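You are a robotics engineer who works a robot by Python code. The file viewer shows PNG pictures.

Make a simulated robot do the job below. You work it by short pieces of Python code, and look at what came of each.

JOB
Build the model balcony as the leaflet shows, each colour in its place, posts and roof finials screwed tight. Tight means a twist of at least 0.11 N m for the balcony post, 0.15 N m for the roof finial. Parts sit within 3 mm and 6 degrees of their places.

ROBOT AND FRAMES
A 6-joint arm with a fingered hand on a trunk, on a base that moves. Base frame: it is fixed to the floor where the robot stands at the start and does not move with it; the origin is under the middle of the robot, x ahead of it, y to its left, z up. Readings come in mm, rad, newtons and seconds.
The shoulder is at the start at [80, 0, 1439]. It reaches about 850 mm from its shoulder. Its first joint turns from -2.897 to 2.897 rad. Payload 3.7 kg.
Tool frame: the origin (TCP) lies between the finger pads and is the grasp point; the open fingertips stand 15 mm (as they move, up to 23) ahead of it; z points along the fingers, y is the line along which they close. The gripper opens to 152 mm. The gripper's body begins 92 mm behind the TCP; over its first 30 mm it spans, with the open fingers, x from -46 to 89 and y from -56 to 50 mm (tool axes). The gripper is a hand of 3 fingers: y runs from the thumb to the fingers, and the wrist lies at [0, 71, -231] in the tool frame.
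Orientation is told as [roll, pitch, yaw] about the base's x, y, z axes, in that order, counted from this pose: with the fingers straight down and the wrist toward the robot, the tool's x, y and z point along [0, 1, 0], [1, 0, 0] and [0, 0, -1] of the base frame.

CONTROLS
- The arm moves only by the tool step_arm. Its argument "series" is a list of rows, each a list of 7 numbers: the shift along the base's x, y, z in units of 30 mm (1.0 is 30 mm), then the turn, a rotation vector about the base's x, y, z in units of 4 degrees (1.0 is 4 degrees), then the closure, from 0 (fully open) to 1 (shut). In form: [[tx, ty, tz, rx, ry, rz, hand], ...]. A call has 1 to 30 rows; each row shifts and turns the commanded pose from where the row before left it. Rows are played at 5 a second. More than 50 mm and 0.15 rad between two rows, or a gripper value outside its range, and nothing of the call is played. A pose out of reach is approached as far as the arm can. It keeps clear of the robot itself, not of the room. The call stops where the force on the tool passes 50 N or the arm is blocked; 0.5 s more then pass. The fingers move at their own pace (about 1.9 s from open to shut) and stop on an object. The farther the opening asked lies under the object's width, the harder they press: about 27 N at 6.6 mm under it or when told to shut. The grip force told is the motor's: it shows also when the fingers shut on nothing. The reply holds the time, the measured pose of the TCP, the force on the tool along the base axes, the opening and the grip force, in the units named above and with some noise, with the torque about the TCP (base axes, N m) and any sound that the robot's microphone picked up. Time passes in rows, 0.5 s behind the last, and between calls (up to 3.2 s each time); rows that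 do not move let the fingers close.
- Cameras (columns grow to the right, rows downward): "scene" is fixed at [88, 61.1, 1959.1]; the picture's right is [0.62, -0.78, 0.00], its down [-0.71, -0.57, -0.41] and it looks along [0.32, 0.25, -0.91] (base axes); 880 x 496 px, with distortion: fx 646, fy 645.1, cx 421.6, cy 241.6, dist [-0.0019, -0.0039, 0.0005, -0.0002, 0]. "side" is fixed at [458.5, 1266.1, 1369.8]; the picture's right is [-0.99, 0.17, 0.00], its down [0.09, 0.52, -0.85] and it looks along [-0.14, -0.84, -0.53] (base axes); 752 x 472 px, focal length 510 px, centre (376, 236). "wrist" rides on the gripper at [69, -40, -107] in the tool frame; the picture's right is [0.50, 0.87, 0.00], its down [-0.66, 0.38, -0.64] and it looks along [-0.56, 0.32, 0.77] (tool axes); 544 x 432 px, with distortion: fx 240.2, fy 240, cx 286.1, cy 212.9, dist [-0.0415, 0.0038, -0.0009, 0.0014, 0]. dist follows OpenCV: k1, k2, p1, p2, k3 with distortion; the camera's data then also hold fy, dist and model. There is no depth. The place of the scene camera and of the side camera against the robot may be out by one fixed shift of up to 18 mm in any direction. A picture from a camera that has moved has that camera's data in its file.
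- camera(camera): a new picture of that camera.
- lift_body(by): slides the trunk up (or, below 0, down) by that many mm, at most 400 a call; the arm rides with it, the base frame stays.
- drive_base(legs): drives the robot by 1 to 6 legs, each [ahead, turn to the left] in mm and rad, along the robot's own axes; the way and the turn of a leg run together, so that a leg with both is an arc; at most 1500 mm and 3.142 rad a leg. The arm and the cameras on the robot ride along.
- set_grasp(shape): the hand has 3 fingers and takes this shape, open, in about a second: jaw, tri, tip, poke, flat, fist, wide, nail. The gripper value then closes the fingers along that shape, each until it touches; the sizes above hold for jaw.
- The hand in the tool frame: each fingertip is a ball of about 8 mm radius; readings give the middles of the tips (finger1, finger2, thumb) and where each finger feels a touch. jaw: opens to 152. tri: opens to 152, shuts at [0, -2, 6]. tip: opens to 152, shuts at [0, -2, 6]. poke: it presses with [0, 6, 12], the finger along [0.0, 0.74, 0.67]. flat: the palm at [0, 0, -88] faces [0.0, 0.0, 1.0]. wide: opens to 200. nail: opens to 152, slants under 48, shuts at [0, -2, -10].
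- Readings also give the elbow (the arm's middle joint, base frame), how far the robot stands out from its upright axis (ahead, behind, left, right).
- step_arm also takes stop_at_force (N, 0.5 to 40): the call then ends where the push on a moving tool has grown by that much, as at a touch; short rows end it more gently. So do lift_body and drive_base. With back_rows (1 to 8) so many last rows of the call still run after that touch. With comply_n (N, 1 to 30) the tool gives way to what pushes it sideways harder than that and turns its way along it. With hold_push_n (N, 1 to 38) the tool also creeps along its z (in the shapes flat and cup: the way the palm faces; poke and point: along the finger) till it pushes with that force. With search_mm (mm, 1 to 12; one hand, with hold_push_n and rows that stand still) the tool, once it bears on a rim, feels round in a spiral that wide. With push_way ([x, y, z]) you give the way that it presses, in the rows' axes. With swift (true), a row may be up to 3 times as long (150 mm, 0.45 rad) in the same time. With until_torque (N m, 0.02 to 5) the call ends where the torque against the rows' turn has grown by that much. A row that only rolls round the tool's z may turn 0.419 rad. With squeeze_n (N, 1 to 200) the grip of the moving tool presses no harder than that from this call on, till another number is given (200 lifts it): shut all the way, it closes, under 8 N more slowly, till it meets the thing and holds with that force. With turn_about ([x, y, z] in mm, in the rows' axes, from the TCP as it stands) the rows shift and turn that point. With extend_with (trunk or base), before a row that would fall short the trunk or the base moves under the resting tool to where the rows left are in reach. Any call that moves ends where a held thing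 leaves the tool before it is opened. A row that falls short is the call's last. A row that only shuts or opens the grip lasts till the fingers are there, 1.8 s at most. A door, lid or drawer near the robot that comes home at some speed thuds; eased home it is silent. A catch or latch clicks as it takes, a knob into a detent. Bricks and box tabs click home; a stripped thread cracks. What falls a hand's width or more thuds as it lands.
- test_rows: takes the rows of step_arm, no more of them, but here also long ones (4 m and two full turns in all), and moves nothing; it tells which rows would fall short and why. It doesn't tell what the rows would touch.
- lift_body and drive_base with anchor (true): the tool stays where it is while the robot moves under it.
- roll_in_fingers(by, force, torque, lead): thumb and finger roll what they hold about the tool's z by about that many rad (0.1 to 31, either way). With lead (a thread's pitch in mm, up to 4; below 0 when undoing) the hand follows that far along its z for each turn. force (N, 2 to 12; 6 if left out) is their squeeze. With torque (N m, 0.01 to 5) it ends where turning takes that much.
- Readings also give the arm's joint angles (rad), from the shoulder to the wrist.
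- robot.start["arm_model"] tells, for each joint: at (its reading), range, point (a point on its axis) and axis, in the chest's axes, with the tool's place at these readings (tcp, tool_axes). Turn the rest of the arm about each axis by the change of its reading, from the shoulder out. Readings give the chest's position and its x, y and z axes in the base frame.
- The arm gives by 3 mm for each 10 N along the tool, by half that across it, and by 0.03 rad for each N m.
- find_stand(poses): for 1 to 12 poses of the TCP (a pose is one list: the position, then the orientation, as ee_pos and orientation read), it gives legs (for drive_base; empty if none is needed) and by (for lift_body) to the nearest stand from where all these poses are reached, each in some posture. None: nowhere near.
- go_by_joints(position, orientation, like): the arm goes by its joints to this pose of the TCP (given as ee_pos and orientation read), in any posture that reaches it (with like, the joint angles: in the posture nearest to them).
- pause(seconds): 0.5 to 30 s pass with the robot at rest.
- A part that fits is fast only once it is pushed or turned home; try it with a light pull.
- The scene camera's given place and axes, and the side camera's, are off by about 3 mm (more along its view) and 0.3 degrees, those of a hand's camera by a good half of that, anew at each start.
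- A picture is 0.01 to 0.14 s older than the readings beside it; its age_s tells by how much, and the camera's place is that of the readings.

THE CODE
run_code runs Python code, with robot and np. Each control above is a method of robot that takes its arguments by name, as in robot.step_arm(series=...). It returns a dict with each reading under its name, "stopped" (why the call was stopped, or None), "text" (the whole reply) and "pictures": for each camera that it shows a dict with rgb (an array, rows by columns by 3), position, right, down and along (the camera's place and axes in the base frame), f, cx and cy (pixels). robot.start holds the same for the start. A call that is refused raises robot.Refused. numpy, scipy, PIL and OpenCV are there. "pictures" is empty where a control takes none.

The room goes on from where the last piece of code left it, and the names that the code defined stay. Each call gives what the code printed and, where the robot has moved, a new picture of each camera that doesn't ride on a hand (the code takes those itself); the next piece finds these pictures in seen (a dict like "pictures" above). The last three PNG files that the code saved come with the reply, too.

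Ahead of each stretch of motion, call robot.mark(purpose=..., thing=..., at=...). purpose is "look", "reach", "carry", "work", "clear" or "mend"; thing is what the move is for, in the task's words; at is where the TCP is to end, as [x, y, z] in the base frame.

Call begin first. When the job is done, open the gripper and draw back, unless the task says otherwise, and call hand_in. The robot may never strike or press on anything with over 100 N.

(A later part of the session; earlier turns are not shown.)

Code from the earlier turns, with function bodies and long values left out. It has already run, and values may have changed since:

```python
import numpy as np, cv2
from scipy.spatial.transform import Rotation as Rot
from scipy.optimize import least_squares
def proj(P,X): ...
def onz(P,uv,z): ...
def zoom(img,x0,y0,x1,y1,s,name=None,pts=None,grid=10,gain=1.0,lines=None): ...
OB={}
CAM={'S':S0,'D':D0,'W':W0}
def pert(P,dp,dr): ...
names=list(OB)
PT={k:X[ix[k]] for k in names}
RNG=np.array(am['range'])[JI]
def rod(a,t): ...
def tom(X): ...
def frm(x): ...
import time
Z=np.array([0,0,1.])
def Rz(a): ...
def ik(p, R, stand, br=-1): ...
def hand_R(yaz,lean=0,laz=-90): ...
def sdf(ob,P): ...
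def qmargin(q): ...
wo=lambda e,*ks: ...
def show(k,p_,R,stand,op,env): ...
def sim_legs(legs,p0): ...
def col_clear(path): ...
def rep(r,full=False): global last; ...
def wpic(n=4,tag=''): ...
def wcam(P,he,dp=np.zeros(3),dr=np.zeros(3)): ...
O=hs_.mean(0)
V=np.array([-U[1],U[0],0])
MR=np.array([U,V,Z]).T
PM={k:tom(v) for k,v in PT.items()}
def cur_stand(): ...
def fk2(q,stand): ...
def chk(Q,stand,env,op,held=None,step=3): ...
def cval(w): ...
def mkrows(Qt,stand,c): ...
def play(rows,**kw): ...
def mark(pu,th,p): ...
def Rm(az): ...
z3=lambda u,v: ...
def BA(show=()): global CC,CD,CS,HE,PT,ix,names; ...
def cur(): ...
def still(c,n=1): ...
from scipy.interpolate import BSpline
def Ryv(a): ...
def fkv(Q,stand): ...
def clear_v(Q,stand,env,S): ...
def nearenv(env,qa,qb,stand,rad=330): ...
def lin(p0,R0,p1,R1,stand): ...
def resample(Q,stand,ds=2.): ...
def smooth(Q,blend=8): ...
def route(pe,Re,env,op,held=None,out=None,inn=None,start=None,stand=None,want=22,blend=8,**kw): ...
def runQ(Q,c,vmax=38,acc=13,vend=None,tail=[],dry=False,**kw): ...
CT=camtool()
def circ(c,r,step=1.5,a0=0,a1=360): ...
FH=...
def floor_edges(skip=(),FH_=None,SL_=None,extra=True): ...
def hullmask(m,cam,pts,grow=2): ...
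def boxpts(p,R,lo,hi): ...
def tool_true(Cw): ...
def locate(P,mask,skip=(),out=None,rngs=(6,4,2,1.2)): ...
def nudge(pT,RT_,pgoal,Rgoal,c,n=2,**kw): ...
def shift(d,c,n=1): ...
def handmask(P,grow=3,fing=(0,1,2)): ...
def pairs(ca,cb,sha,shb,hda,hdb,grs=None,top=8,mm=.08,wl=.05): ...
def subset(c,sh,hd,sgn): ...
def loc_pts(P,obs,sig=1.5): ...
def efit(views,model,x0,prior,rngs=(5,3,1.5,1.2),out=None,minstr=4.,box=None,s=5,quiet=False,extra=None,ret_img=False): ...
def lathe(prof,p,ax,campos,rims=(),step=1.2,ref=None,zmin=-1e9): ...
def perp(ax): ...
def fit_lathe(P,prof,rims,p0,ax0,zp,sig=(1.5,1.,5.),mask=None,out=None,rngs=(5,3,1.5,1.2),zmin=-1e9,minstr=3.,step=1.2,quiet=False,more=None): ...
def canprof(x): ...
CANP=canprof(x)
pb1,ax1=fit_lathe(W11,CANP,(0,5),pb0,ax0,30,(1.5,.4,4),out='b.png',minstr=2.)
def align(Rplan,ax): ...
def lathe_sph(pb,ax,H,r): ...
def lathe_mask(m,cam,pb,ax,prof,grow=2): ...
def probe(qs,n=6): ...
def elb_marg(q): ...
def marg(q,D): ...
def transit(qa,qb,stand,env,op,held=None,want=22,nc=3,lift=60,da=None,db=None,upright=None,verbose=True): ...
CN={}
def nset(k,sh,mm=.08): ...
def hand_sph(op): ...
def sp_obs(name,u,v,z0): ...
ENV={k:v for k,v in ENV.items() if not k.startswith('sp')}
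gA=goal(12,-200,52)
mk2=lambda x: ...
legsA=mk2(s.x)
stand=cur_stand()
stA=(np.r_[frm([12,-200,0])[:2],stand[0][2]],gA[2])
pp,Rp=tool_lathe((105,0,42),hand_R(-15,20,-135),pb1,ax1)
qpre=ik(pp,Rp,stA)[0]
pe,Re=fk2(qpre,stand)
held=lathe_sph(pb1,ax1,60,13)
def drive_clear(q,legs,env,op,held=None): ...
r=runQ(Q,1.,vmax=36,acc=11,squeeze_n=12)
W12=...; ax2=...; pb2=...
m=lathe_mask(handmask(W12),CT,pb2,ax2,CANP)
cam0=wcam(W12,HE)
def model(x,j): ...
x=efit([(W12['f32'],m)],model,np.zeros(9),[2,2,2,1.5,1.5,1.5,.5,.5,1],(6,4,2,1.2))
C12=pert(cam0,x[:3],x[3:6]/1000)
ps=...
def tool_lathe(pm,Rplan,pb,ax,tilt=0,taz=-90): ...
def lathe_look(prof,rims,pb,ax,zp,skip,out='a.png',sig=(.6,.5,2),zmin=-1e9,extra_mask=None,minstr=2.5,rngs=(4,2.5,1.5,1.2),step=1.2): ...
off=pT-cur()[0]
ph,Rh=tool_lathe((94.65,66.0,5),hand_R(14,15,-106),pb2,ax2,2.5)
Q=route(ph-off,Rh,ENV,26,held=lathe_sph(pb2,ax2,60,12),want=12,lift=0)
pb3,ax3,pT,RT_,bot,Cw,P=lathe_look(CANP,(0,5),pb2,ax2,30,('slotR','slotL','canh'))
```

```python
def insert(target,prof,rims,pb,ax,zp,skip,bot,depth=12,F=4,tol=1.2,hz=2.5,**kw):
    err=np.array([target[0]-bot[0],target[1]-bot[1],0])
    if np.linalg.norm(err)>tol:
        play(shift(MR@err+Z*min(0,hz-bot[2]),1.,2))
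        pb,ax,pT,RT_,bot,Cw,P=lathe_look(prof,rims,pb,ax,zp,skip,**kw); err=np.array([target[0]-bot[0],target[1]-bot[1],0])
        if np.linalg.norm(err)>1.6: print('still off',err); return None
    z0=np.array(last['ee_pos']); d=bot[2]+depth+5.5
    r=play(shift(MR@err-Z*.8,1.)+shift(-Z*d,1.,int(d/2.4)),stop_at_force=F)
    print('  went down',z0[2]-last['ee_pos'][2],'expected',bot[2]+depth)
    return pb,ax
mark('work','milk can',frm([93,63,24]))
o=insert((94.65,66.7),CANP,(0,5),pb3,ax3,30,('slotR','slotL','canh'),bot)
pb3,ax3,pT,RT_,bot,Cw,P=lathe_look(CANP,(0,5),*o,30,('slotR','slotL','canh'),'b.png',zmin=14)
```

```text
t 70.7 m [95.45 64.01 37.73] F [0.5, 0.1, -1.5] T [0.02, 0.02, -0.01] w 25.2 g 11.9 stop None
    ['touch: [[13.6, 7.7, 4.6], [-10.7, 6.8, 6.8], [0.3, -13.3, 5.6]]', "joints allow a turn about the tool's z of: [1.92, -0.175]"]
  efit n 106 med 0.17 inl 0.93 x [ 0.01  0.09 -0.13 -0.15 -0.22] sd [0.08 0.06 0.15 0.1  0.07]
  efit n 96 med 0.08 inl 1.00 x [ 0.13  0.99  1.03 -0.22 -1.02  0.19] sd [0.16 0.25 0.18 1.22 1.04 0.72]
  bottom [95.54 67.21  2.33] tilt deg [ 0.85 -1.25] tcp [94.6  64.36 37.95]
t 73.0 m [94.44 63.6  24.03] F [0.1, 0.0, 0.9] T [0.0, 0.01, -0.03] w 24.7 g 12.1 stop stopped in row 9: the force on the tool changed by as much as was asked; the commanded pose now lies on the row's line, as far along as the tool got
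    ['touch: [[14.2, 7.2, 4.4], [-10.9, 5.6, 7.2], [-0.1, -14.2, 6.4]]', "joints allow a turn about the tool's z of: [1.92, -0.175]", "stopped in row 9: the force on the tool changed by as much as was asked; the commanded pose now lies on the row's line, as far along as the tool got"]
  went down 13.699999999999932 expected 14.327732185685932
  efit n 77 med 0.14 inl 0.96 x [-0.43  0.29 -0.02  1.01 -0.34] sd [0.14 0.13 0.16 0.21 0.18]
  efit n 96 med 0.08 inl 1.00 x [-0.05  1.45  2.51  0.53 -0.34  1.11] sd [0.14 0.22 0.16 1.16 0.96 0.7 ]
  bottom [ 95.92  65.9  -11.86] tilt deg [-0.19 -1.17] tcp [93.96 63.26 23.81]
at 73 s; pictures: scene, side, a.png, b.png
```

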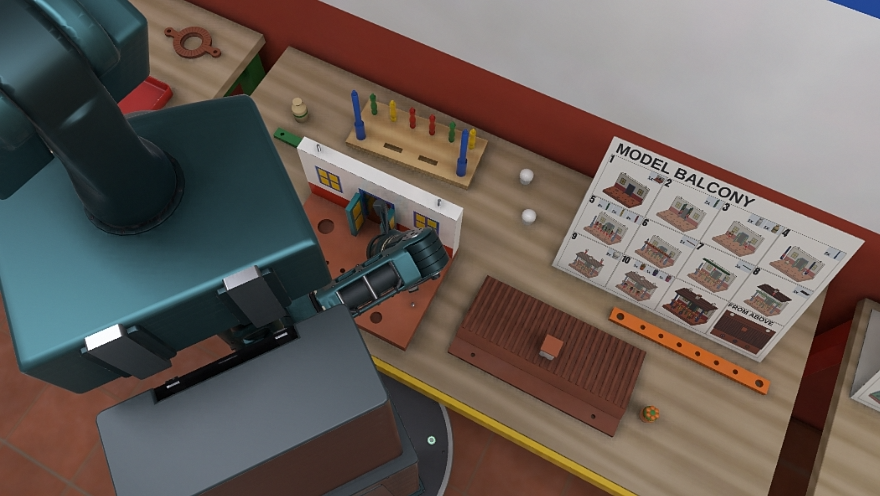

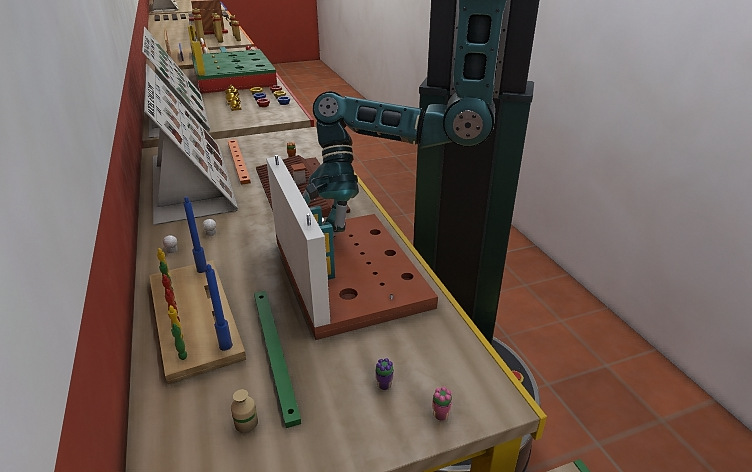

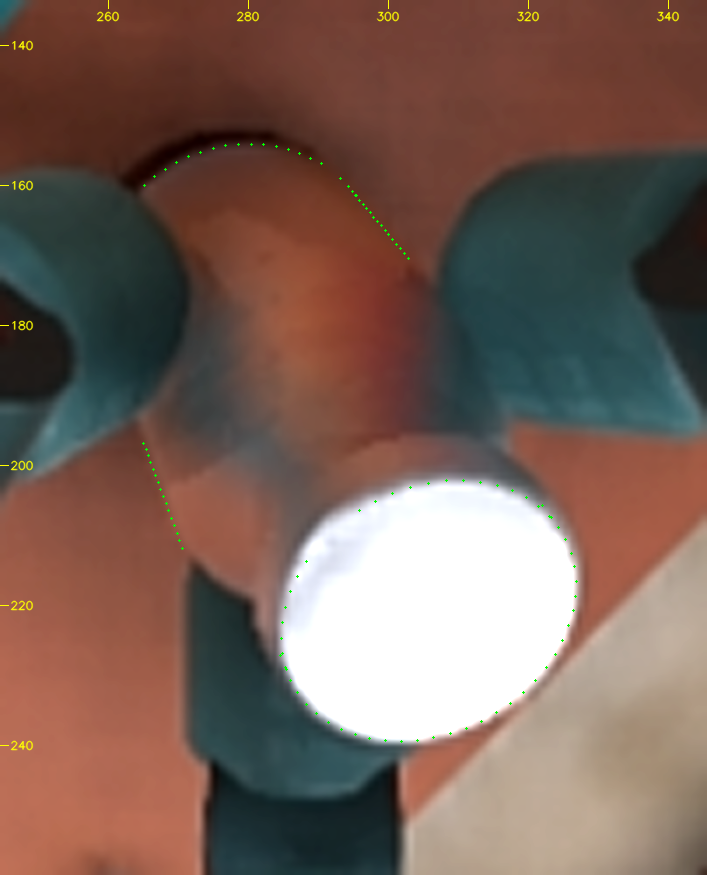

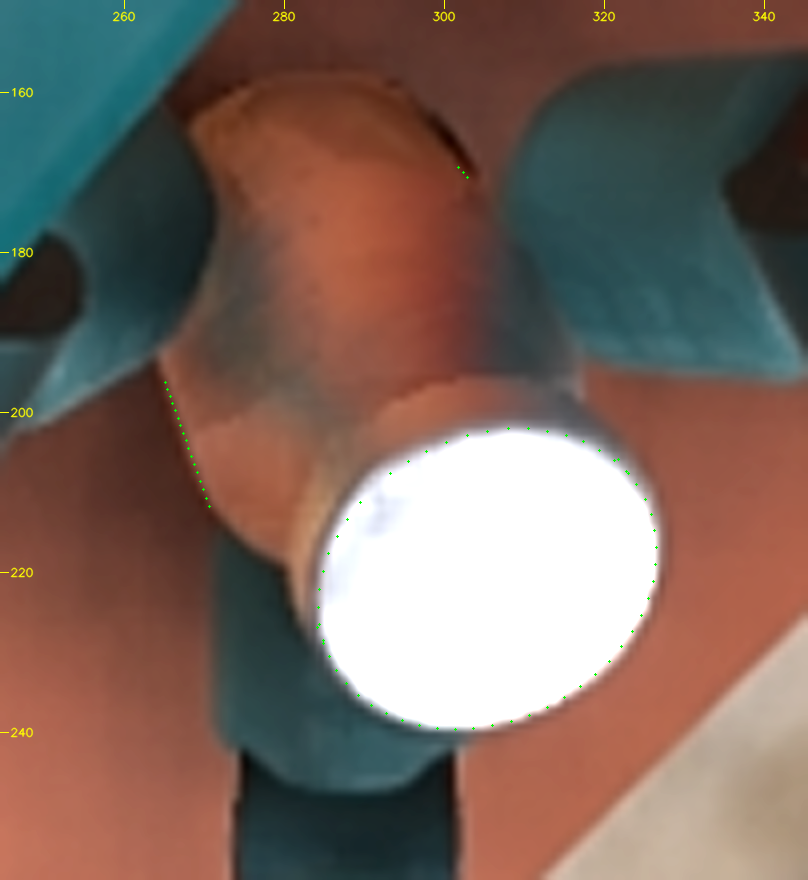

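```python
ENV['Can']=('c',(94.65,66.8),14.2,0,33); ENV['Canlid']=('c',(94.65,66.8),10.6,33,49)
sh,hd=cur_stand()
for dz in (0,-30,-60):
    for sg in (1,-1):
        print(dz,sg); pairs(subset(CN['sackp'],sh+Z*dz,hd,sg),subset(CN['sacks'],sh+Z*dz,hd,sg),sh+Z*dz,sh+Z*dz,hd,hd,top=4,mm=.05,wl=.02)
```

```text
0 1
0 -1
   0.23 (16, 0) -70 -130 19.9 8.7 0.07 0.45 [ 0.31  0.52  0.72 -0.67 -0.35 -2.35] [ 0.07 -0.12  1.68 -0.98 -1.55 -1.57]
   0.22 (20, 0) -70 -110 18.6 7.6 0.09 0.13 [ 0.3   0.48  0.76 -0.85 -0.31 -2.17] [ 0.05 -0.26  1.77 -1.04 -1.23 -1.69]
   0.16 (16, 20) -80 -120 17.4 6.5 0.06 0.17 [ 0.31  0.53  0.71 -0.79 -0.42 -2.07] [ 0.12 -0.25  1.8  -0.94 -1.29 -1.63]
   0.05 (25, 0) -70 -110 12.5 6.1 0.1 0.12 [ 0.29  0.43  0.79 -1.21 -0.27 -1.82] [-0.02 -0.27  1.72 -1.15 -1.27 -1.58]
-30 1
   0.18 (25, -120) 20 20 17.0 6.1 0.09 0.16 [ 0.38  0.62  0.76  0.49 -0.99  1.44] [ 0.64 -0.29  2.02  0.51 -1.43  1.38]
-30 -1
   0.53 (12, 20) -90 -130 19.2 8.2 0.11 0.34 [ 0.27  0.57  0.8  -0.73 -0.7  -2.05] [ 0.15 -0.17  1.88 -0.88 -1.53 -1.69]
   0.51 (16, 0) -80 -130 19.9 8.7 0.16 0.4 [ 0.26  0.5   0.88 -0.75 -0.6  -2.19] [ 0.07 -0.13  1.8  -0.98 -1.61 -1.67]
   0.48 (12, 0) -80 -140 21.1 8.8 0.12 0.28 [ 0.28  0.55  0.82 -0.65 -0.63 -2.29] [ 0.13 -0.07  1.77 -0.92 -1.73 -1.62]
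   0.44 (20, 0) -90 -110 18.6 7.6 0.1 0.11 [ 0.2   0.53  0.79 -1.06 -0.72 -1.8 ] [ 0.05 -0.28  1.89 -1.01 -1.29 -1.79]
-60 1
   0.53 (20, -120) 10 10 18.6 7.6 0.14 0.25 [ 0.38  0.64  0.85  0.44 -1.08  1.71] [ 0.62 -0.24  2.11  0.49 -1.53  1.66]
   0.38 (25, -120) 30 30 17.0 6.1 0.19 0.23 [ 0.41  0.59  0.93  0.52 -1.22  1.32] [ 0.71 -0.26  2.11  0.57 -1.66  1.24]
-60 -1
   0.74 (12, 20) -90 -130 19.2 8.2 0.23 0.35 [ 0.27  0.53  0.99 -0.64 -0.82 -2.19] [ 0.15 -0.17  1.99 -0.88 -1.6  -1.78]
   0.73 (16, 0) -80 -130 19.9 8.7 0.28 0.33 [ 0.26  0.47  1.05 -0.64 -0.71 -2.34] [ 0.07 -0.13  1.91 -0.98 -1.67 -1.76]
   0.68 (12, 0) -90 -140 21.1 8.8 0.18 0.21 [ 0.24  0.57  0.92 -0.73 -0.85 -2.15] [ 0.13 -0.06  1.88 -0.94 -1.8  -1.71]
   0.63 (12, 40) -100 -130 18.0 6.7 0.2 0.26 [ 0.27  0.56  0.95 -0.68 -0.9  -2.  ] [ 0.19 -0.21  2.04 -0.83 -1.54 -1.76]
at 73 s; pictures: none, as the robot has not moved
```

```python
p0,R0=cur(); mark('clear','milk can',p0+Z*40)
play(still(cval(33),2)); print(last['fingertips'])
Rg=hand_R(-82,16,-82); pg=frm(np.r_[PM['sack'][:2],2])-6*Rg[:,2]; ph=pg+Z*48
p0,R0=cur(); off=pT-p0
Q=route(ph+Z*28,Rg,ENV,34,out=Z*14-V*.7,inn=None,want=22,nc=4)
p_,R_,_,_=fkv(Q,cur_stand()); print(np.c_[tom(p_),np.degrees(np.arccos(-R_[:,2,2])),Q][::22])
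rows=runQ(Q,lambda t:cval(33) if t<.4 else cval(50),dry=True)
```

```text
t 74.3 m [94.42 63.5  23.93] F [-0.1, 0.8, 0.8] T [0.03, 0.0, 0.0] w 32.5 g 0.0 stop None
    ['mean force: [0.42, 0.13, 0.35]', "joints allow a turn about the tool's z of: [1.92, -0.175]"]
[[21.1, 12.2, 6.4], [-21.5, 12.2, 6.4], [-0.2, -24.4, 5.9]]
  clear: [(-2.3, 'Can', 'fing', 0.01), (-2.2, 'D1', 'fing', 0.14), (-1.6, 'Canlid', 'fing', 0.04), (1.4, 'floor', 'fing', 0.0), (7.5, 'wall', 'fing', 0.0), (15.3, 'D1', 'cam', 0.0)]
  q min [ 0.25 -0.49  1.11 -0.63 -1.94 -2.34] max [ 1.59  0.47  2.5   0.73 -0.78  0.79] margin 0.07
  length 718 top 248
[[  95.48   62.77   21.22   17.3     1.51   -0.12    1.78    0.6    -1.89    0.78]
 [  81.42   59.68   53.65   24.77    1.53   -0.21    1.95    0.63   -1.94    0.66]
 [  59.44   57.71   87.47   35.55    1.56   -0.31    2.11    0.66   -1.94    0.44]
 [  37.16   56.97  125.29   45.58    1.58   -0.39    2.24    0.69   -1.94    0.22]
 [  15.28   56.89  163.5    54.69    1.59   -0.45    2.35    0.71   -1.94    0.01]
 [  -5.91   57.54  199.46   62.87    1.59   -0.49    2.44    0.72   -1.94   -0.21]
 [ -24.07   60.22  227.77   69.4     1.57   -0.48    2.49    0.72   -1.94   -0.43]
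 [ -36.84   68.56  244.54   73.7     1.54   -0.44    2.49    0.71   -1.93   -0.65]
 [ -42.1    90.69  247.73   75.03    1.47   -0.32    2.43    0.66   -1.91   -0.87]
 [ -43.14  131.9   241.68   72.94    1.36   -0.16    2.31    0.56   -1.87   -1.06]
 [ -49.55  174.9   235.36   69.07    1.24   -0.02    2.19    0.45   -1.81   -1.2 ]
 [ -64.79  215.48  228.33   64.18    1.11    0.08    2.09    0.3    -1.72   -1.31]
 [ -89.17  250.74  219.11   58.79    0.98    0.16    1.98    0.14   -1.61   -1.4 ]
 [-121.79  277.17  206.61   53.23    0.84    0.23    1.88   -0.01   -1.48   -1.49]
 [-159.31  292.64  190.05   47.52    0.72    0.28    1.76   -0.14   -1.35   -1.6 ]
 [-197.44  298.37  169.04   41.2     0.61    0.33    1.63   -0.23   -1.23   -1.72]
 [-232.97  296.38  143.29   33.42    0.51    0.38    1.48   -0.31   -1.11   -1.87]
 [-263.23  288.28  112.87   23.09    0.4     0.43    1.31   -0.41   -0.97   -2.07]
 [-282.02  279.85   87.66   15.18    0.29    0.46    1.15   -0.58   -0.82   -2.28]]
39 rows: every row is in reach
at 74 s; pictures: scene, side
```

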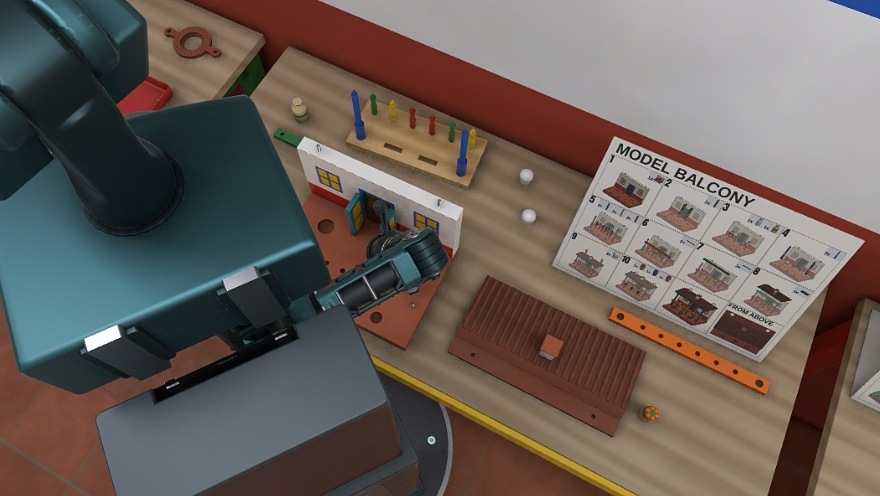

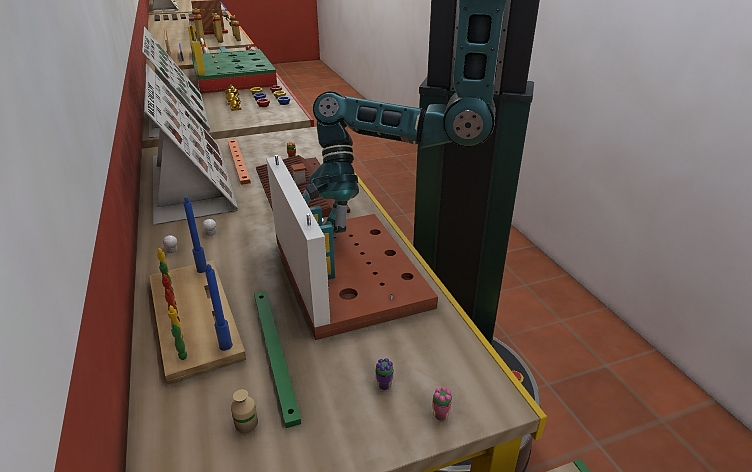

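```python
def clear_m(Q,stand,env,S):
    p,R,el,w=fkv(Q,stand); P=p[:,None]+np.einsum('sk,njk->nsj',S[:,:3],R)
    F=np.stack([el+(w-el)*t for t in (0,.2,.4,.6,.8)],1); P=np.concatenate([P,F],1); rad=np.r_[S[:,3],[56]*5]
    Pm=tom(P.reshape(-1,3))
    return np.stack([(sdf(ob,Pm).reshape(len(Q),-1)-rad).min(1) for ob in env.values()],1),p,R
def transit(qa,qb,stand,env,op,held=None,want=22,nc=3,lift=60,da=None,db=None,upright=None,slope=.3):
    S=hand_sph(op)[0]; S=S[(np.arange(len(S))%13%3==0)|(np.arange(len(S))%13==7)|(S[:,3]>12.8)|(S[:,3]==10.3)]
    if held is not None: S=np.vstack([S,held])
    env=nearenv(env,qa,qb,stand,170) or {'table':ENV['table']}; n=nc+2; k=3; kn=np.r_[[0]*k,np.linspace(0,1,n-k+1),[1]*k]; u_=np.linspace(0,1,41); ts=u_-.55*np.sin(2*np.pi*u_)/(2*np.pi); dt=np.sqrt(np.diff(ts)*32)[:,None]
    Bm=BSpline.design_matrix(np.clip(ts,0,1),kn,k).toarray(); gre=np.array([kn[i+1:i+k+1].mean() for i in range(n)])
    c0=clear_m(np.array([qa,qb]),stand,env,S)[0]; mq=min(.07,qmargin(qa),qmargin(qb)); me=min(10,elb_marg(np.array([qa,qb])).min())
    def ctrl(x): return np.vstack([qa,x.reshape(nc,6),qb])
    def resid(x):
        Q=Bm@ctrl(x); d,p,R=clear_m(Q,stand,env,S)
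        dp=np.diff(p,axis=0); sa=np.r_[0,np.cumsum(np.linalg.norm(dp,axis=1))][:,None]
        need=np.minimum(want,np.minimum(c0[0]-.5+slope*sa,c0[1]-.5+slope*(sa[-1]-sa))); vi=np.maximum(0,need-d)*2+np.maximum(0,np.minimum(need,8)-d)*6
        r=[(dp/dt).ravel()/6,(np.diff(R,axis=0).reshape(-1,9)/dt).ravel()*25,(np.diff(Q,axis=0)/dt).ravel()*10,np.sqrt((vi**2).sum(1)),np.maximum(0,me-elb_marg(Q))*3,
           np.maximum(0,RNG[:,0]+mq-Q).ravel()*500,np.maximum(0,Q-RNG[:,1]+mq).ravel()*500,np.maximum(0,Q[:,4]+.3)*300,np.maximum(0,.4-Q[:,2])*100]
        if da is not None: r.append((dp[0]/np.linalg.norm(dp[0])-da)*12)
        if db is not None: r.append((dp[-1]/np.linalg.norm(dp[-1])-db)*12)
        if upright is not None: r.append(((R@upright[0])[:,:2]*upright[1]).ravel())
        return np.concatenate(r)
    best=None
    for lf,bk in ((lift,0),(lift*2.5,0),(lift*1.5,-70)):
        X=[]
        for t in gre[1:-1]:
            q=qa+(qb-qa)*t; p,R=fk2(q,stand); q2=ik(p+(Z*lf+V*bk)*np.sin(np.pi*t)**.5,R,stand)[0]
            X.append(np.clip(q2,RNG[:,0]+.07,RNG[:,1]-.07) if np.abs(q2-q).max()<1.3 else q)
        s=least_squares(resid,np.ravel(X),x_scale=.1,max_nfev=28)
        if best is None or s.cost<best.cost: best=s
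    return BSpline.design_matrix(np.linspace(0,1,300),kn,k).toarray()@ctrl(best.x)
def route(pe,Re,env,op,held=None,out=None,inn=None,start=None,stand=None,want=22,blend=8,Rout=None,Rin=None,**kw):
    stand=stand or cur_stand(); p0,R0=start or cur(); parts=[]; Ra=R0 if Rout is None else Rout; Rb=Re if Rin is None else Rin
    pa=p0+out if out is not None else p0; pb=pe-inn if inn is not None else pe
    if out is not None: parts.append(lin(p0,R0,pa,Ra,stand))
    qa=ik(pa,Ra,stand)[0]; qb,_,_,D=ik(pb,Rb,stand); D=max(D,ik(pe,Re,stand)[3])
    if D>603: print('  !! out of reach',D)
    un=lambda v:None if v is None else v/np.linalg.norm(v)
    parts.append(transit(qa,qb,stand,env,op,held,want,da=un(out),db=un(inn),**kw))
    if inn is not None: parts.append(lin(pb,Rb,pe,Re,stand))
    Q=smooth(resample(np.vstack(parts),stand),blend); global CLR; CLR=chk(Q,stand,env,op,held,step=3)
    p,R,_,_=fkv(Q,stand); print('  length %.0f top %.0f'%(np.linalg.norm(np.diff(p,axis=0),axis=1).sum(),tom(p)[:,2].max()))
    return Q
def tiltR(R,deg,az): return rod(np.cross(Z,MR@Rm(az)),np.radians(deg))@R
def timed(Q,stand,vmax=38,wmax=.135,acc=13,vend=None):
    p,R,_,_=fkv(Q,stand); da=np.linalg.norm(Rot.from_matrix(R[1:]@R[:-1].transpose(0,2,1)).as_rotvec(),axis=1)
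    ds=np.maximum.reduce([np.linalg.norm(np.diff(p,axis=0),axis=1),da*vmax/wmax,np.abs(np.diff(Q,axis=0)).max(1)*vmax/.2])+1e-9
    s=np.r_[0,np.cumsum(ds)]; Ltot=s[-1]; ae=vend or acc
    sm=(s[1:]+s[:-1])/2; v=np.minimum(vmax,np.minimum(np.sqrt(2*acc*sm)+.5,np.sqrt(2*ae*(Ltot-sm))+.5)); t=np.r_[0,np.cumsum(ds/v)]
    n=max(1,int(np.ceil(t[-1]))); f=np.interp(np.arange(n+1)/n*t[-1],t,np.arange(len(Q)))
    return np.array([np.interp(f,np.arange(len(Q)),Q[:,j]) for j in range(6)]).T
def runQ(Q,c,vmax=38,acc=13,vend=None,tail=[],dry=False,wmax=.14,**kw):
    stand=cur_stand(); rows=mkrows(timed(Q,stand,vmax=vmax,acc=acc,vend=vend,wmax=wmax),stand,c)+tail
    tr=rows if len(rows)<=30 else mkrows(Q[np.linspace(0,len(Q)-1,31).astype(int)],stand,1.)
    t=robot.test_rows(series=tr)['text'].split('\n')[0]; print(len(rows),'rows:',t)
    if dry or t!='every row is in reach': return None
    return play(rows,**kw)
t0=time.time()
Q=route(ph+Z*28,Rg,ENV,32,out=Z*40-V*1,Rout=tiltR(RT_,8,-115),start=(pT,RT_),want=22,nc=4); print(time.time()-t0)
p_,R_,_,_=fkv(Q,cur_stand()); print(np.c_[tom(p_),np.degrees(np.arccos(-R_[:,2,2])),Q][::22])
runQ(Q,lambda t:cval(33) if t<.4 else cval(50),dry=True)
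```

```text
clear: [(-2.9, 'Can', 'fing', 0.01), (0.2, 'Canlid', 'fing', 0.03), (4.2, 'floor', 'fing', 0.0), (7.2, 'wall', 'fing', 0.0), (16.9, 'D1', 'fing', 0.0), (30.2, 'table', 'fing', 0.0)]
  q min [ 0.25 -0.37  1.11 -0.63 -1.94 -2.34] max [ 1.54  0.47  2.5   0.61 -0.78  0.79] margin 0.07
  length 650 top 238
15.320151805877686
[[  93.96   63.26   23.81   17.27    1.5    -0.13    1.79    0.6    -1.9     0.79]
 [  93.85   61.67   64.72   25.38    1.52   -0.22    2.01    0.61   -1.9     0.75]
 [  89.87   57.64  108.18   34.46    1.54   -0.31    2.21    0.59   -1.91    0.62]
 [  80.4    62.87  150.76   43.22    1.52   -0.36    2.37    0.56   -1.92    0.47]
 [  63.73   78.82  187.95   51.35    1.45   -0.37    2.47    0.52   -1.93    0.28]
 [  38.76  103.42  214.13   57.83    1.35   -0.32    2.5     0.47   -1.94    0.08]
 [   7.37  130.31  229.01   62.02    1.23   -0.25    2.47    0.4    -1.93   -0.12]
 [ -28.61  154.54  236.32   64.2     1.1    -0.18    2.43    0.31   -1.91   -0.32]
 [ -65.26  172.57  236.79   64.29    0.97   -0.11    2.37    0.19   -1.86   -0.54]
 [ -97.35  184.27  230.26   62.17    0.86   -0.06    2.3     0.07   -1.8    -0.76]
 [-125.68  192.11  219.15   58.14    0.75   -0.01    2.23   -0.05   -1.73   -0.98]
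 [-152.03  197.79  206.54   52.62    0.67    0.04    2.15   -0.14   -1.66   -1.2 ]
 [-177.53  202.58  194.83   46.03    0.58    0.1     2.06   -0.22   -1.6    -1.42]
 [-201.77  208.97  183.28   38.47    0.5     0.17    1.96   -0.29   -1.52   -1.64]
 [-224.7   220.23  169.58   29.88    0.43    0.25    1.83   -0.36   -1.42   -1.86]
 [-247.28  239.51  150.06   20.67    0.35    0.33    1.63   -0.44   -1.26   -2.08]
 [-265.94  260.67  125.25   15.27    0.3     0.4     1.41   -0.52   -1.07   -2.23]
 [-280.8   275.56   95.79   15.3     0.26    0.45    1.19   -0.61   -0.86   -2.32]]
38 rows: every row is in reach
at 74 s; pictures: scene, side
```

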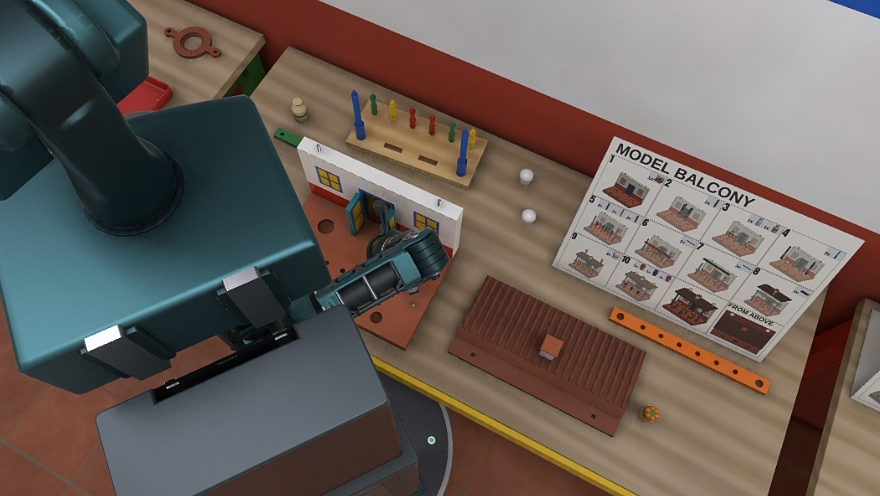

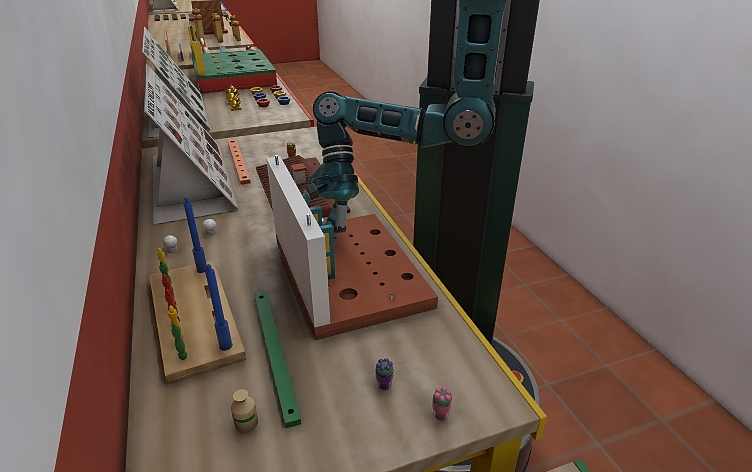

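```python
Q=route(ph+Z*28,Rg,ENV,37,out=Z*40+V*1,Rout=tiltR(RT_,8,-115),start=(pT,RT_),want=22,nc=4)
mark('reach','sack',pg)
r=runQ(Q,lambda t:cval(37) if t<.4 else cval(50),wmax=.148,acc=11)
if r and not r['stopped']:
    rep(robot.lift_body(by=-28))
    W13=wpic(4,'hover sack'); zoom(W13['rgb'],0,0,544,432,3,'a.png',grid=20,pts=proj(wcam(W13,HE),[PT[k] for k in names if (PT[k]-W13['position'])@W13['along']>30]))
    print(tom(cur()[0]),tom(ph))
```

```text
clear: [(-0.4, 'Can', 'fing', 0.0), (3.4, 'Canlid', 'fing', 0.01), (3.8, 'floor', 'fing', 0.0), (6.6, 'wall', 'fing', 0.0), (16.1, 'D1', 'fing', 0.03), (21.7, 'wsL', 'fing', 0.64)]
  q min [ 0.25 -0.42  1.11 -0.63 -1.94 -2.34] max [ 1.74  0.47  2.45  0.68 -0.78  0.79] margin 0.07
  length 704 top 241
37 rows: every row is in reach
t 78.7 m [-50.58 164.76 240.53] F [-1.1, 1.1, -0.1] T [0.01, 0.0, 0.01] w 50.0 g 0.1 stop None
    ["joints allow a turn about the tool's z of: [0.524, -1.396]"]
t 82.6 m [-286.21  279.97   83.53] F [-0.6, 0.7, -1.0] T [0.0, 0.01, -0.01] w 50.0 g 0.0 stop None
    ["joints allow a turn about the tool's z of: [1.222, -0.349]"]
t 83.5 m [-284.98  278.5    54.53] F [0.0, -0.4, 0.0] T [0.02, -0.03, 0.03] w 50.0 g 0.0 stop None
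[-284.5   278.79   55.  ] [-285.68  278.55   55.77]
at 83 s; pictures: scene, side, a.png
```

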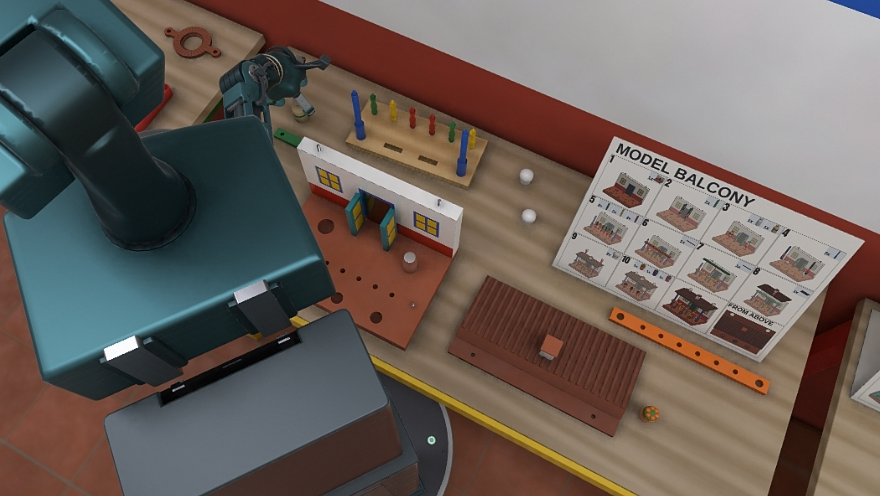

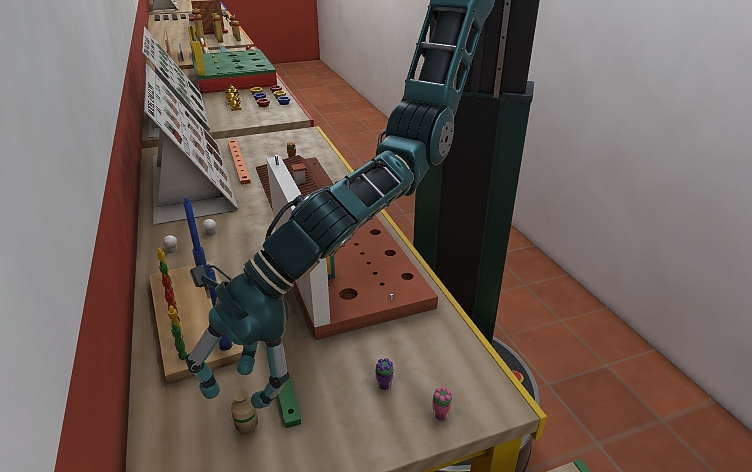

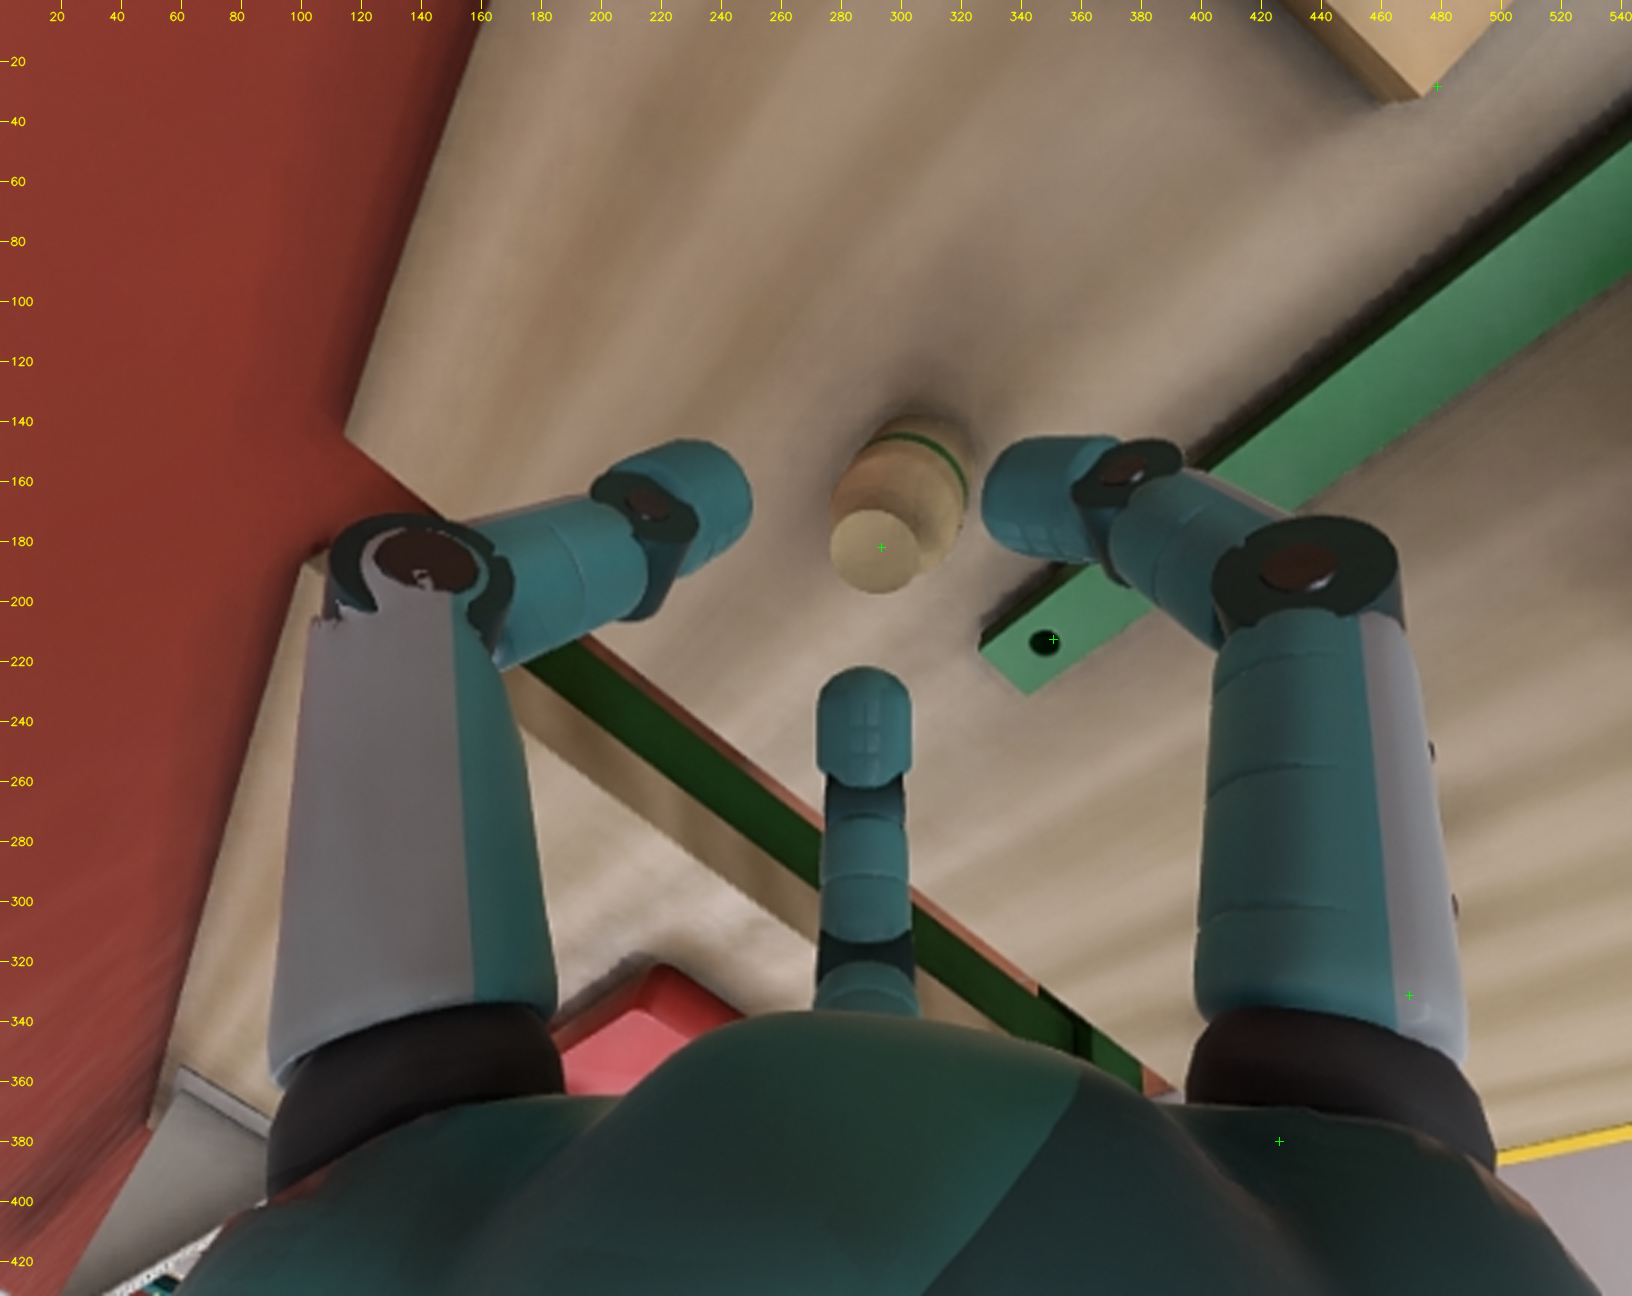

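```python
o={'sack':z3(876,551),'beamL':z3(1045,642),'rkFL':z3(1422,97)}
C13=loc_pts(W13,o,2.); CAM['W13']=W13
for k,uv in o.items(): OB[k]['W13']=uv
pT,RT_=tool_true(C13); top=onz(C13,o['sack'],PT['sack'][2]); print(tom(top),PM['sack'])
print('beam end',tom(onz(C13,[z3(979,648),z3(1028,696)],PT['beamL'][2])))
pg=np.r_[top[:2],O[2]+2]-6*Rg[:,2]
nudge(pT,RT_,pg,Rg,cval(50),4)
W14=wpic(4,'pregrasp sack')
ax0=Rg.T@Z; pb0=np.array([0,0,6.])-ax0*28; a_,b_=perp(ax0)
def sackprof(x): return [(0,x[3]),(x[7],x[3]),(x[7]+4.5,x[3]),(x[4],x[3]),(49,5.5),(52,5.5),(x[6],x[5])]
x0=np.array([0,0,0,16,38,10,57.3,24])
def model(x,j):
    Pn,Tn,vis=lathe(sackprof(x),pb0+x[0]*a_+x[1]*b_+x[2]*ax0,ax0,CT['position'],(0,1,2,3,6),1.,ref=sackprof(x0)); return Pn,Tn,CT,vis
x=efit([(W14['f32'],handmask(W14,2,(0,2)))],model,x0,[2,2,.7,.6,2,.7,.5,2],(5,3,2,1.2),'a.png',2.)
SACKP=sackprof(x); pb0=pb0+x[0]*a_+x[1]*b_+x[2]*ax0; print('axis at tips',pb0+ax0*(6-pb0[2])/ax0[2])
```

```text
loc [ 2.16 -0.22  0.93] [-0.35 -0.1   0.26] res [-0.3  0.2  0.5 -0.4  0.   0. ]
[-285.65  280.14   31.45] [-285.91  280.19   31.45]
beam end [[-311.85  230.51  -16.94]
 [-313.28  208.09  -16.94]]
t 84.6 m [-288.96  279.51    7.23] F [0.0, 0.5, 0.7] T [0.01, -0.01, -0.01] w 50.0 g 0.0 stop None
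    ["joints allow a turn about the tool's z of: [0.698, -0.349]"]
  efit n 343 med 0.25 inl 0.83 x [-0.78  0.71  0.45 16.22 36.47 10.07 57.07 20.66] sd [0.04 0.3  0.6  0.07 0.19 0.05 0.24 0.17]
axis at tips [-0.71  0.81  6.  ]
at 85 s; pictures: scene, side, a.png
```

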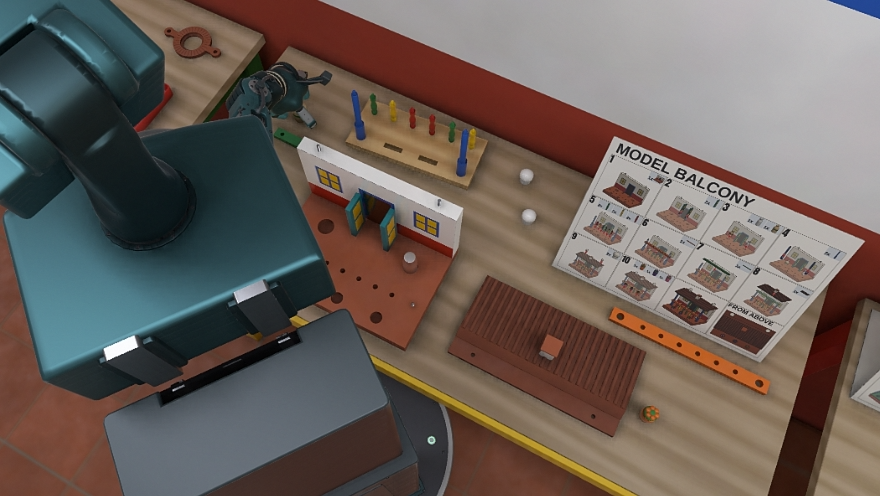

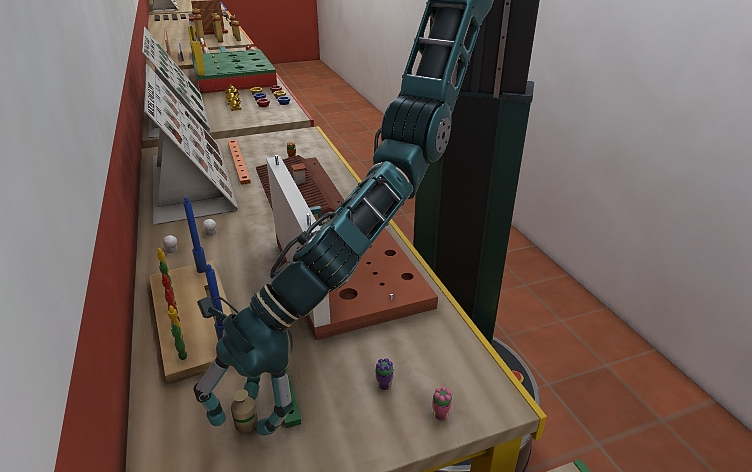

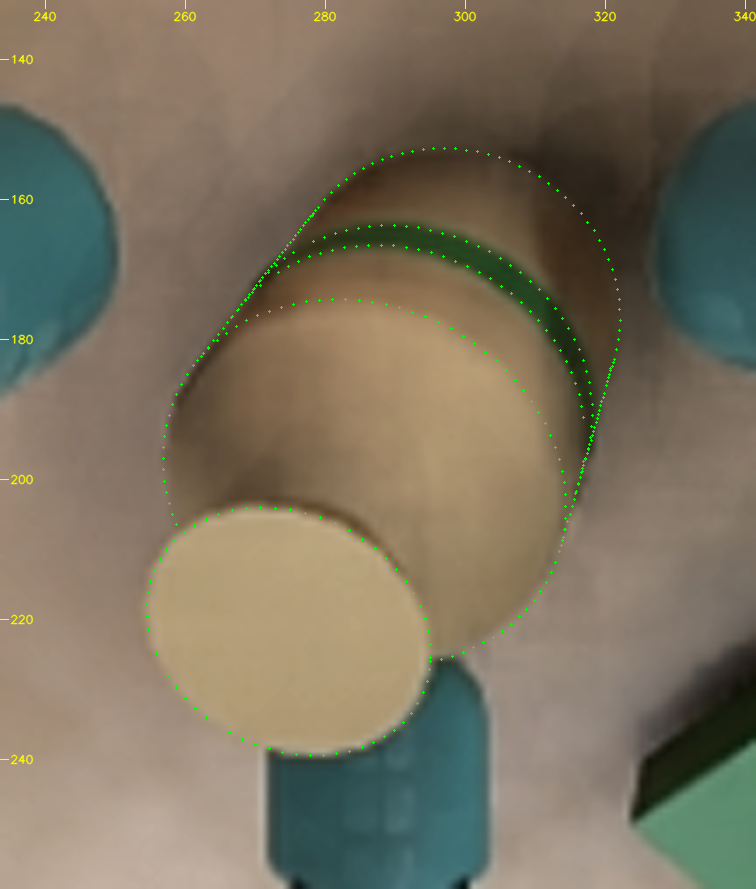

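```python
play(shift(-Z*.8,cval(40))+still(1.,2),squeeze_n=12); print(last['fingertips'])
W15=wpic(4,'grasp sack'); pb1,ax1=fit_lathe(W15,SACKP,(0,1,2,3,6),pb0+ax0*.8,ax0,27,(1.5,.6,4),minstr=2.); print('lean',np.degrees(np.arccos(-ax1[2])))
ENV=wo(ENV,'sack')
for yaz in (-120,-130,-140,-150):
    ps,Rs=tool_lathe((-94.65,66.8,-12),hand_R(yaz,14,yaz),pb1,ax1); show('sack %d'%yaz,tom(ps),Rs,cur_stand(),39,ENV); show('   hover',tom(ps+Z*18),Rs,cur_stand(),30,ENV)
```

```text
t 86.4 m [-289.27  279.47    5.63] F [0.7, -0.3, 0.4] T [0.01, 0.03, 0.02] w 30.2 g 8.5 stop None
    ['mean force: [-0.12, 0.13, 0.27]', 'touch: [[15.4, 8.0, 7.2], [-12.7, 8.1, 6.3], [0.2, -16.3, 3.7]]', "joints allow a turn about the tool's z of: [0.698, -0.349]"]
[[20.7, 10.5, 5.3], [-19.3, 11.3, 5.2], [0.0, -21.7, 4.5]]
  efit n 187 med 0.21 inl 0.89 x [-0.19  0.74  0.28 -1.27  0.1 ] sd [0.02 0.06 0.12 0.06 0.09]
lean 14.735131559387327
   sack -120 [ 0.1  -0.2   1.86 -0.93 -1.44 -1.78] 421 [(1.2, 'floor', 'fing'), (5.2, 'wall', 'fing'), (19.6, 'D0', 'fing')]
       hover [ 0.1  -0.2   1.93 -0.92 -1.48 -1.83] 406 [(6.2, 'wall', 'fing'), (19.8, 'floor', 'fing'), (20.2, 'D0', 'fing')]
   sack -130 [ 0.09 -0.13  1.8  -0.95 -1.59 -1.67] 433 [(1.2, 'floor', 'fing'), (9.5, 'wall', 'fing'), (13.9, 'D0', 'fing')]
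       hover [ 0.09 -0.13  1.87 -0.96 -1.63 -1.73] 419 [(10.4, 'wall', 'fing'), (14.7, 'D0', 'fing'), (19.8, 'floor', 'fing')]
   sack -140 [ 0.09 -0.07  1.74 -0.96 -1.73 -1.57] 447 [(1.2, 'floor', 'fing'), (9.0, 'D0', 'fing'), (14.7, 'wall', 'fing')]
       hover [ 0.09 -0.07  1.81 -0.97 -1.77 -1.63] 433 [(10.0, 'D0', 'fing'), (15.5, 'wall', 'fing'), (19.8, 'floor', 'fing')]
   sack -150 [ 0.11 -0.01  1.67 -0.96 -1.86 -1.47] 460 [(1.2, 'floor', 'fing'), (5.2, 'D0', 'fing'), (19.4, 'wall', 'fing')]
       hover [ 0.11 -0.01  1.74 -0.97 -1.9  -1.53] 447 [(6.2, 'D0', 'fing'), (19.8, 'floor', 'fing'), (20.0, 'wall', 'fing')]
at 86 s; pictures: scene, side
```

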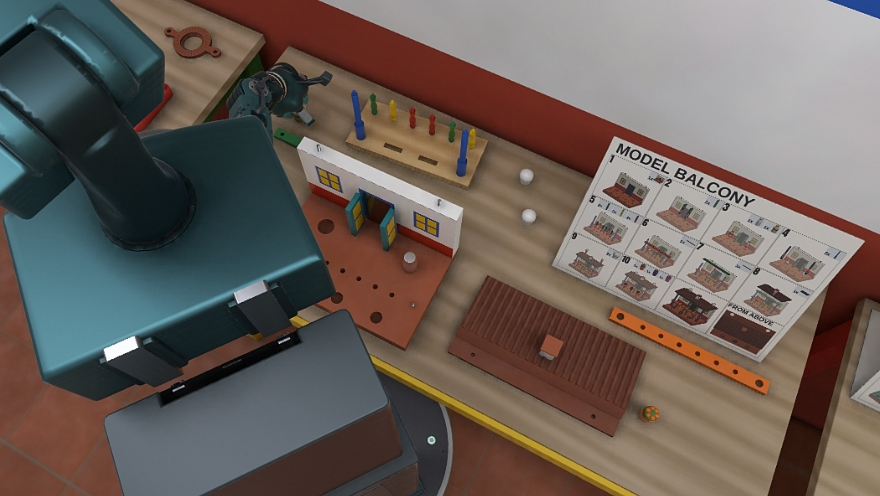

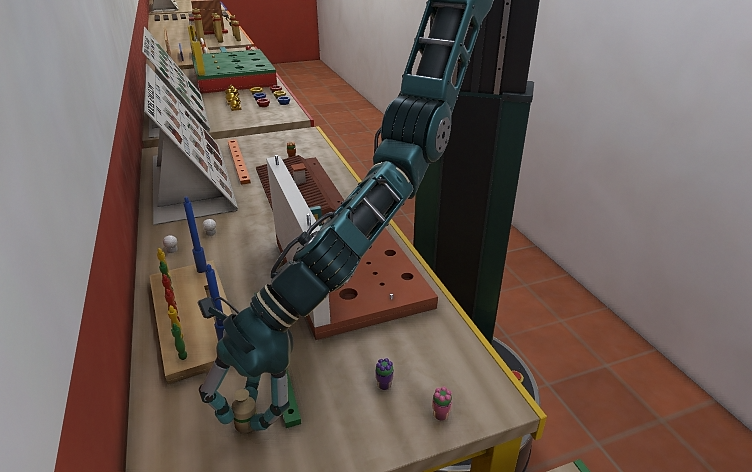

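```python
ph,Rh=tool_lathe((-94.65,66.3,6),hand_R(-134,14,-134),pb1,ax1)
Q=route(ph,Rh,ENV,30,held=lathe_sph(pb1,ax1,57,15),out=Z*30,inn=-Z*14+V*10,want=22,upright=(ax1,25))
mark('carry','sack',ph-Z*18)
r=runQ(Q,1.,vmax=36,acc=10)
RIM=(0,1,2,3,6)
if r and not r['stopped']:
    pb3,ax3,pT,RT_,bot,Cw,P=lathe_look(SACKP,RIM,pb1,ax1,27,('slotR','slotL','canh','sackh'),sig=(1,.6,4),rngs=(7,4,2.5,1.5,1.2))
```

```text
clear: [(-5.2, 'table', 'held', 0.0), (1.8, 'floor', 'held', 1.0), (12.5, 'table', 'fing', 0.0), (12.7, 'D0', 'fing', 1.0), (12.9, 'wall', 'fing', 1.0), (19.8, 'floor', 'fing', 1.0)]
  q min [-0.15 -0.13  0.81 -1.   -1.82 -2.27] max [ 0.25  0.53  2.04 -0.68 -0.6  -1.69] margin 0.18
  length 453 top 96
16 rows: every row is in reach
t 90.1 m [-93.98  63.66  38.73] F [-1.0, -1.5, -1.5] T [0.01, -0.03, 0.03] w 30.9 g 8.5 stop None
    ['touch: [[15.3, 8.1, 6.3], [-13.6, 8.0, 5.7], [-0.3, -16.1, 4.0]]', "joints allow a turn about the tool's z of: [0.524, -1.222]"]
  efit n 184 med 0.19 inl 0.96 x [ 0.1   0.21 -0.08 -1.51 -0.1 ] sd [0.03 0.06 0.12 0.06 0.08]
  efit n 92 med 0.09 inl 1.00 x [-0.67 -2.69 -0.42 -0.45 -0.64  0.46] sd [0.19 0.23 0.16 1.43 1.27 0.58]
  bottom [-92.14  65.67   6.96] tilt deg [-0.95 -1.12] tcp [-91.86  63.51  39.28]
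at 90 s; pictures: scene, side, a.png
```

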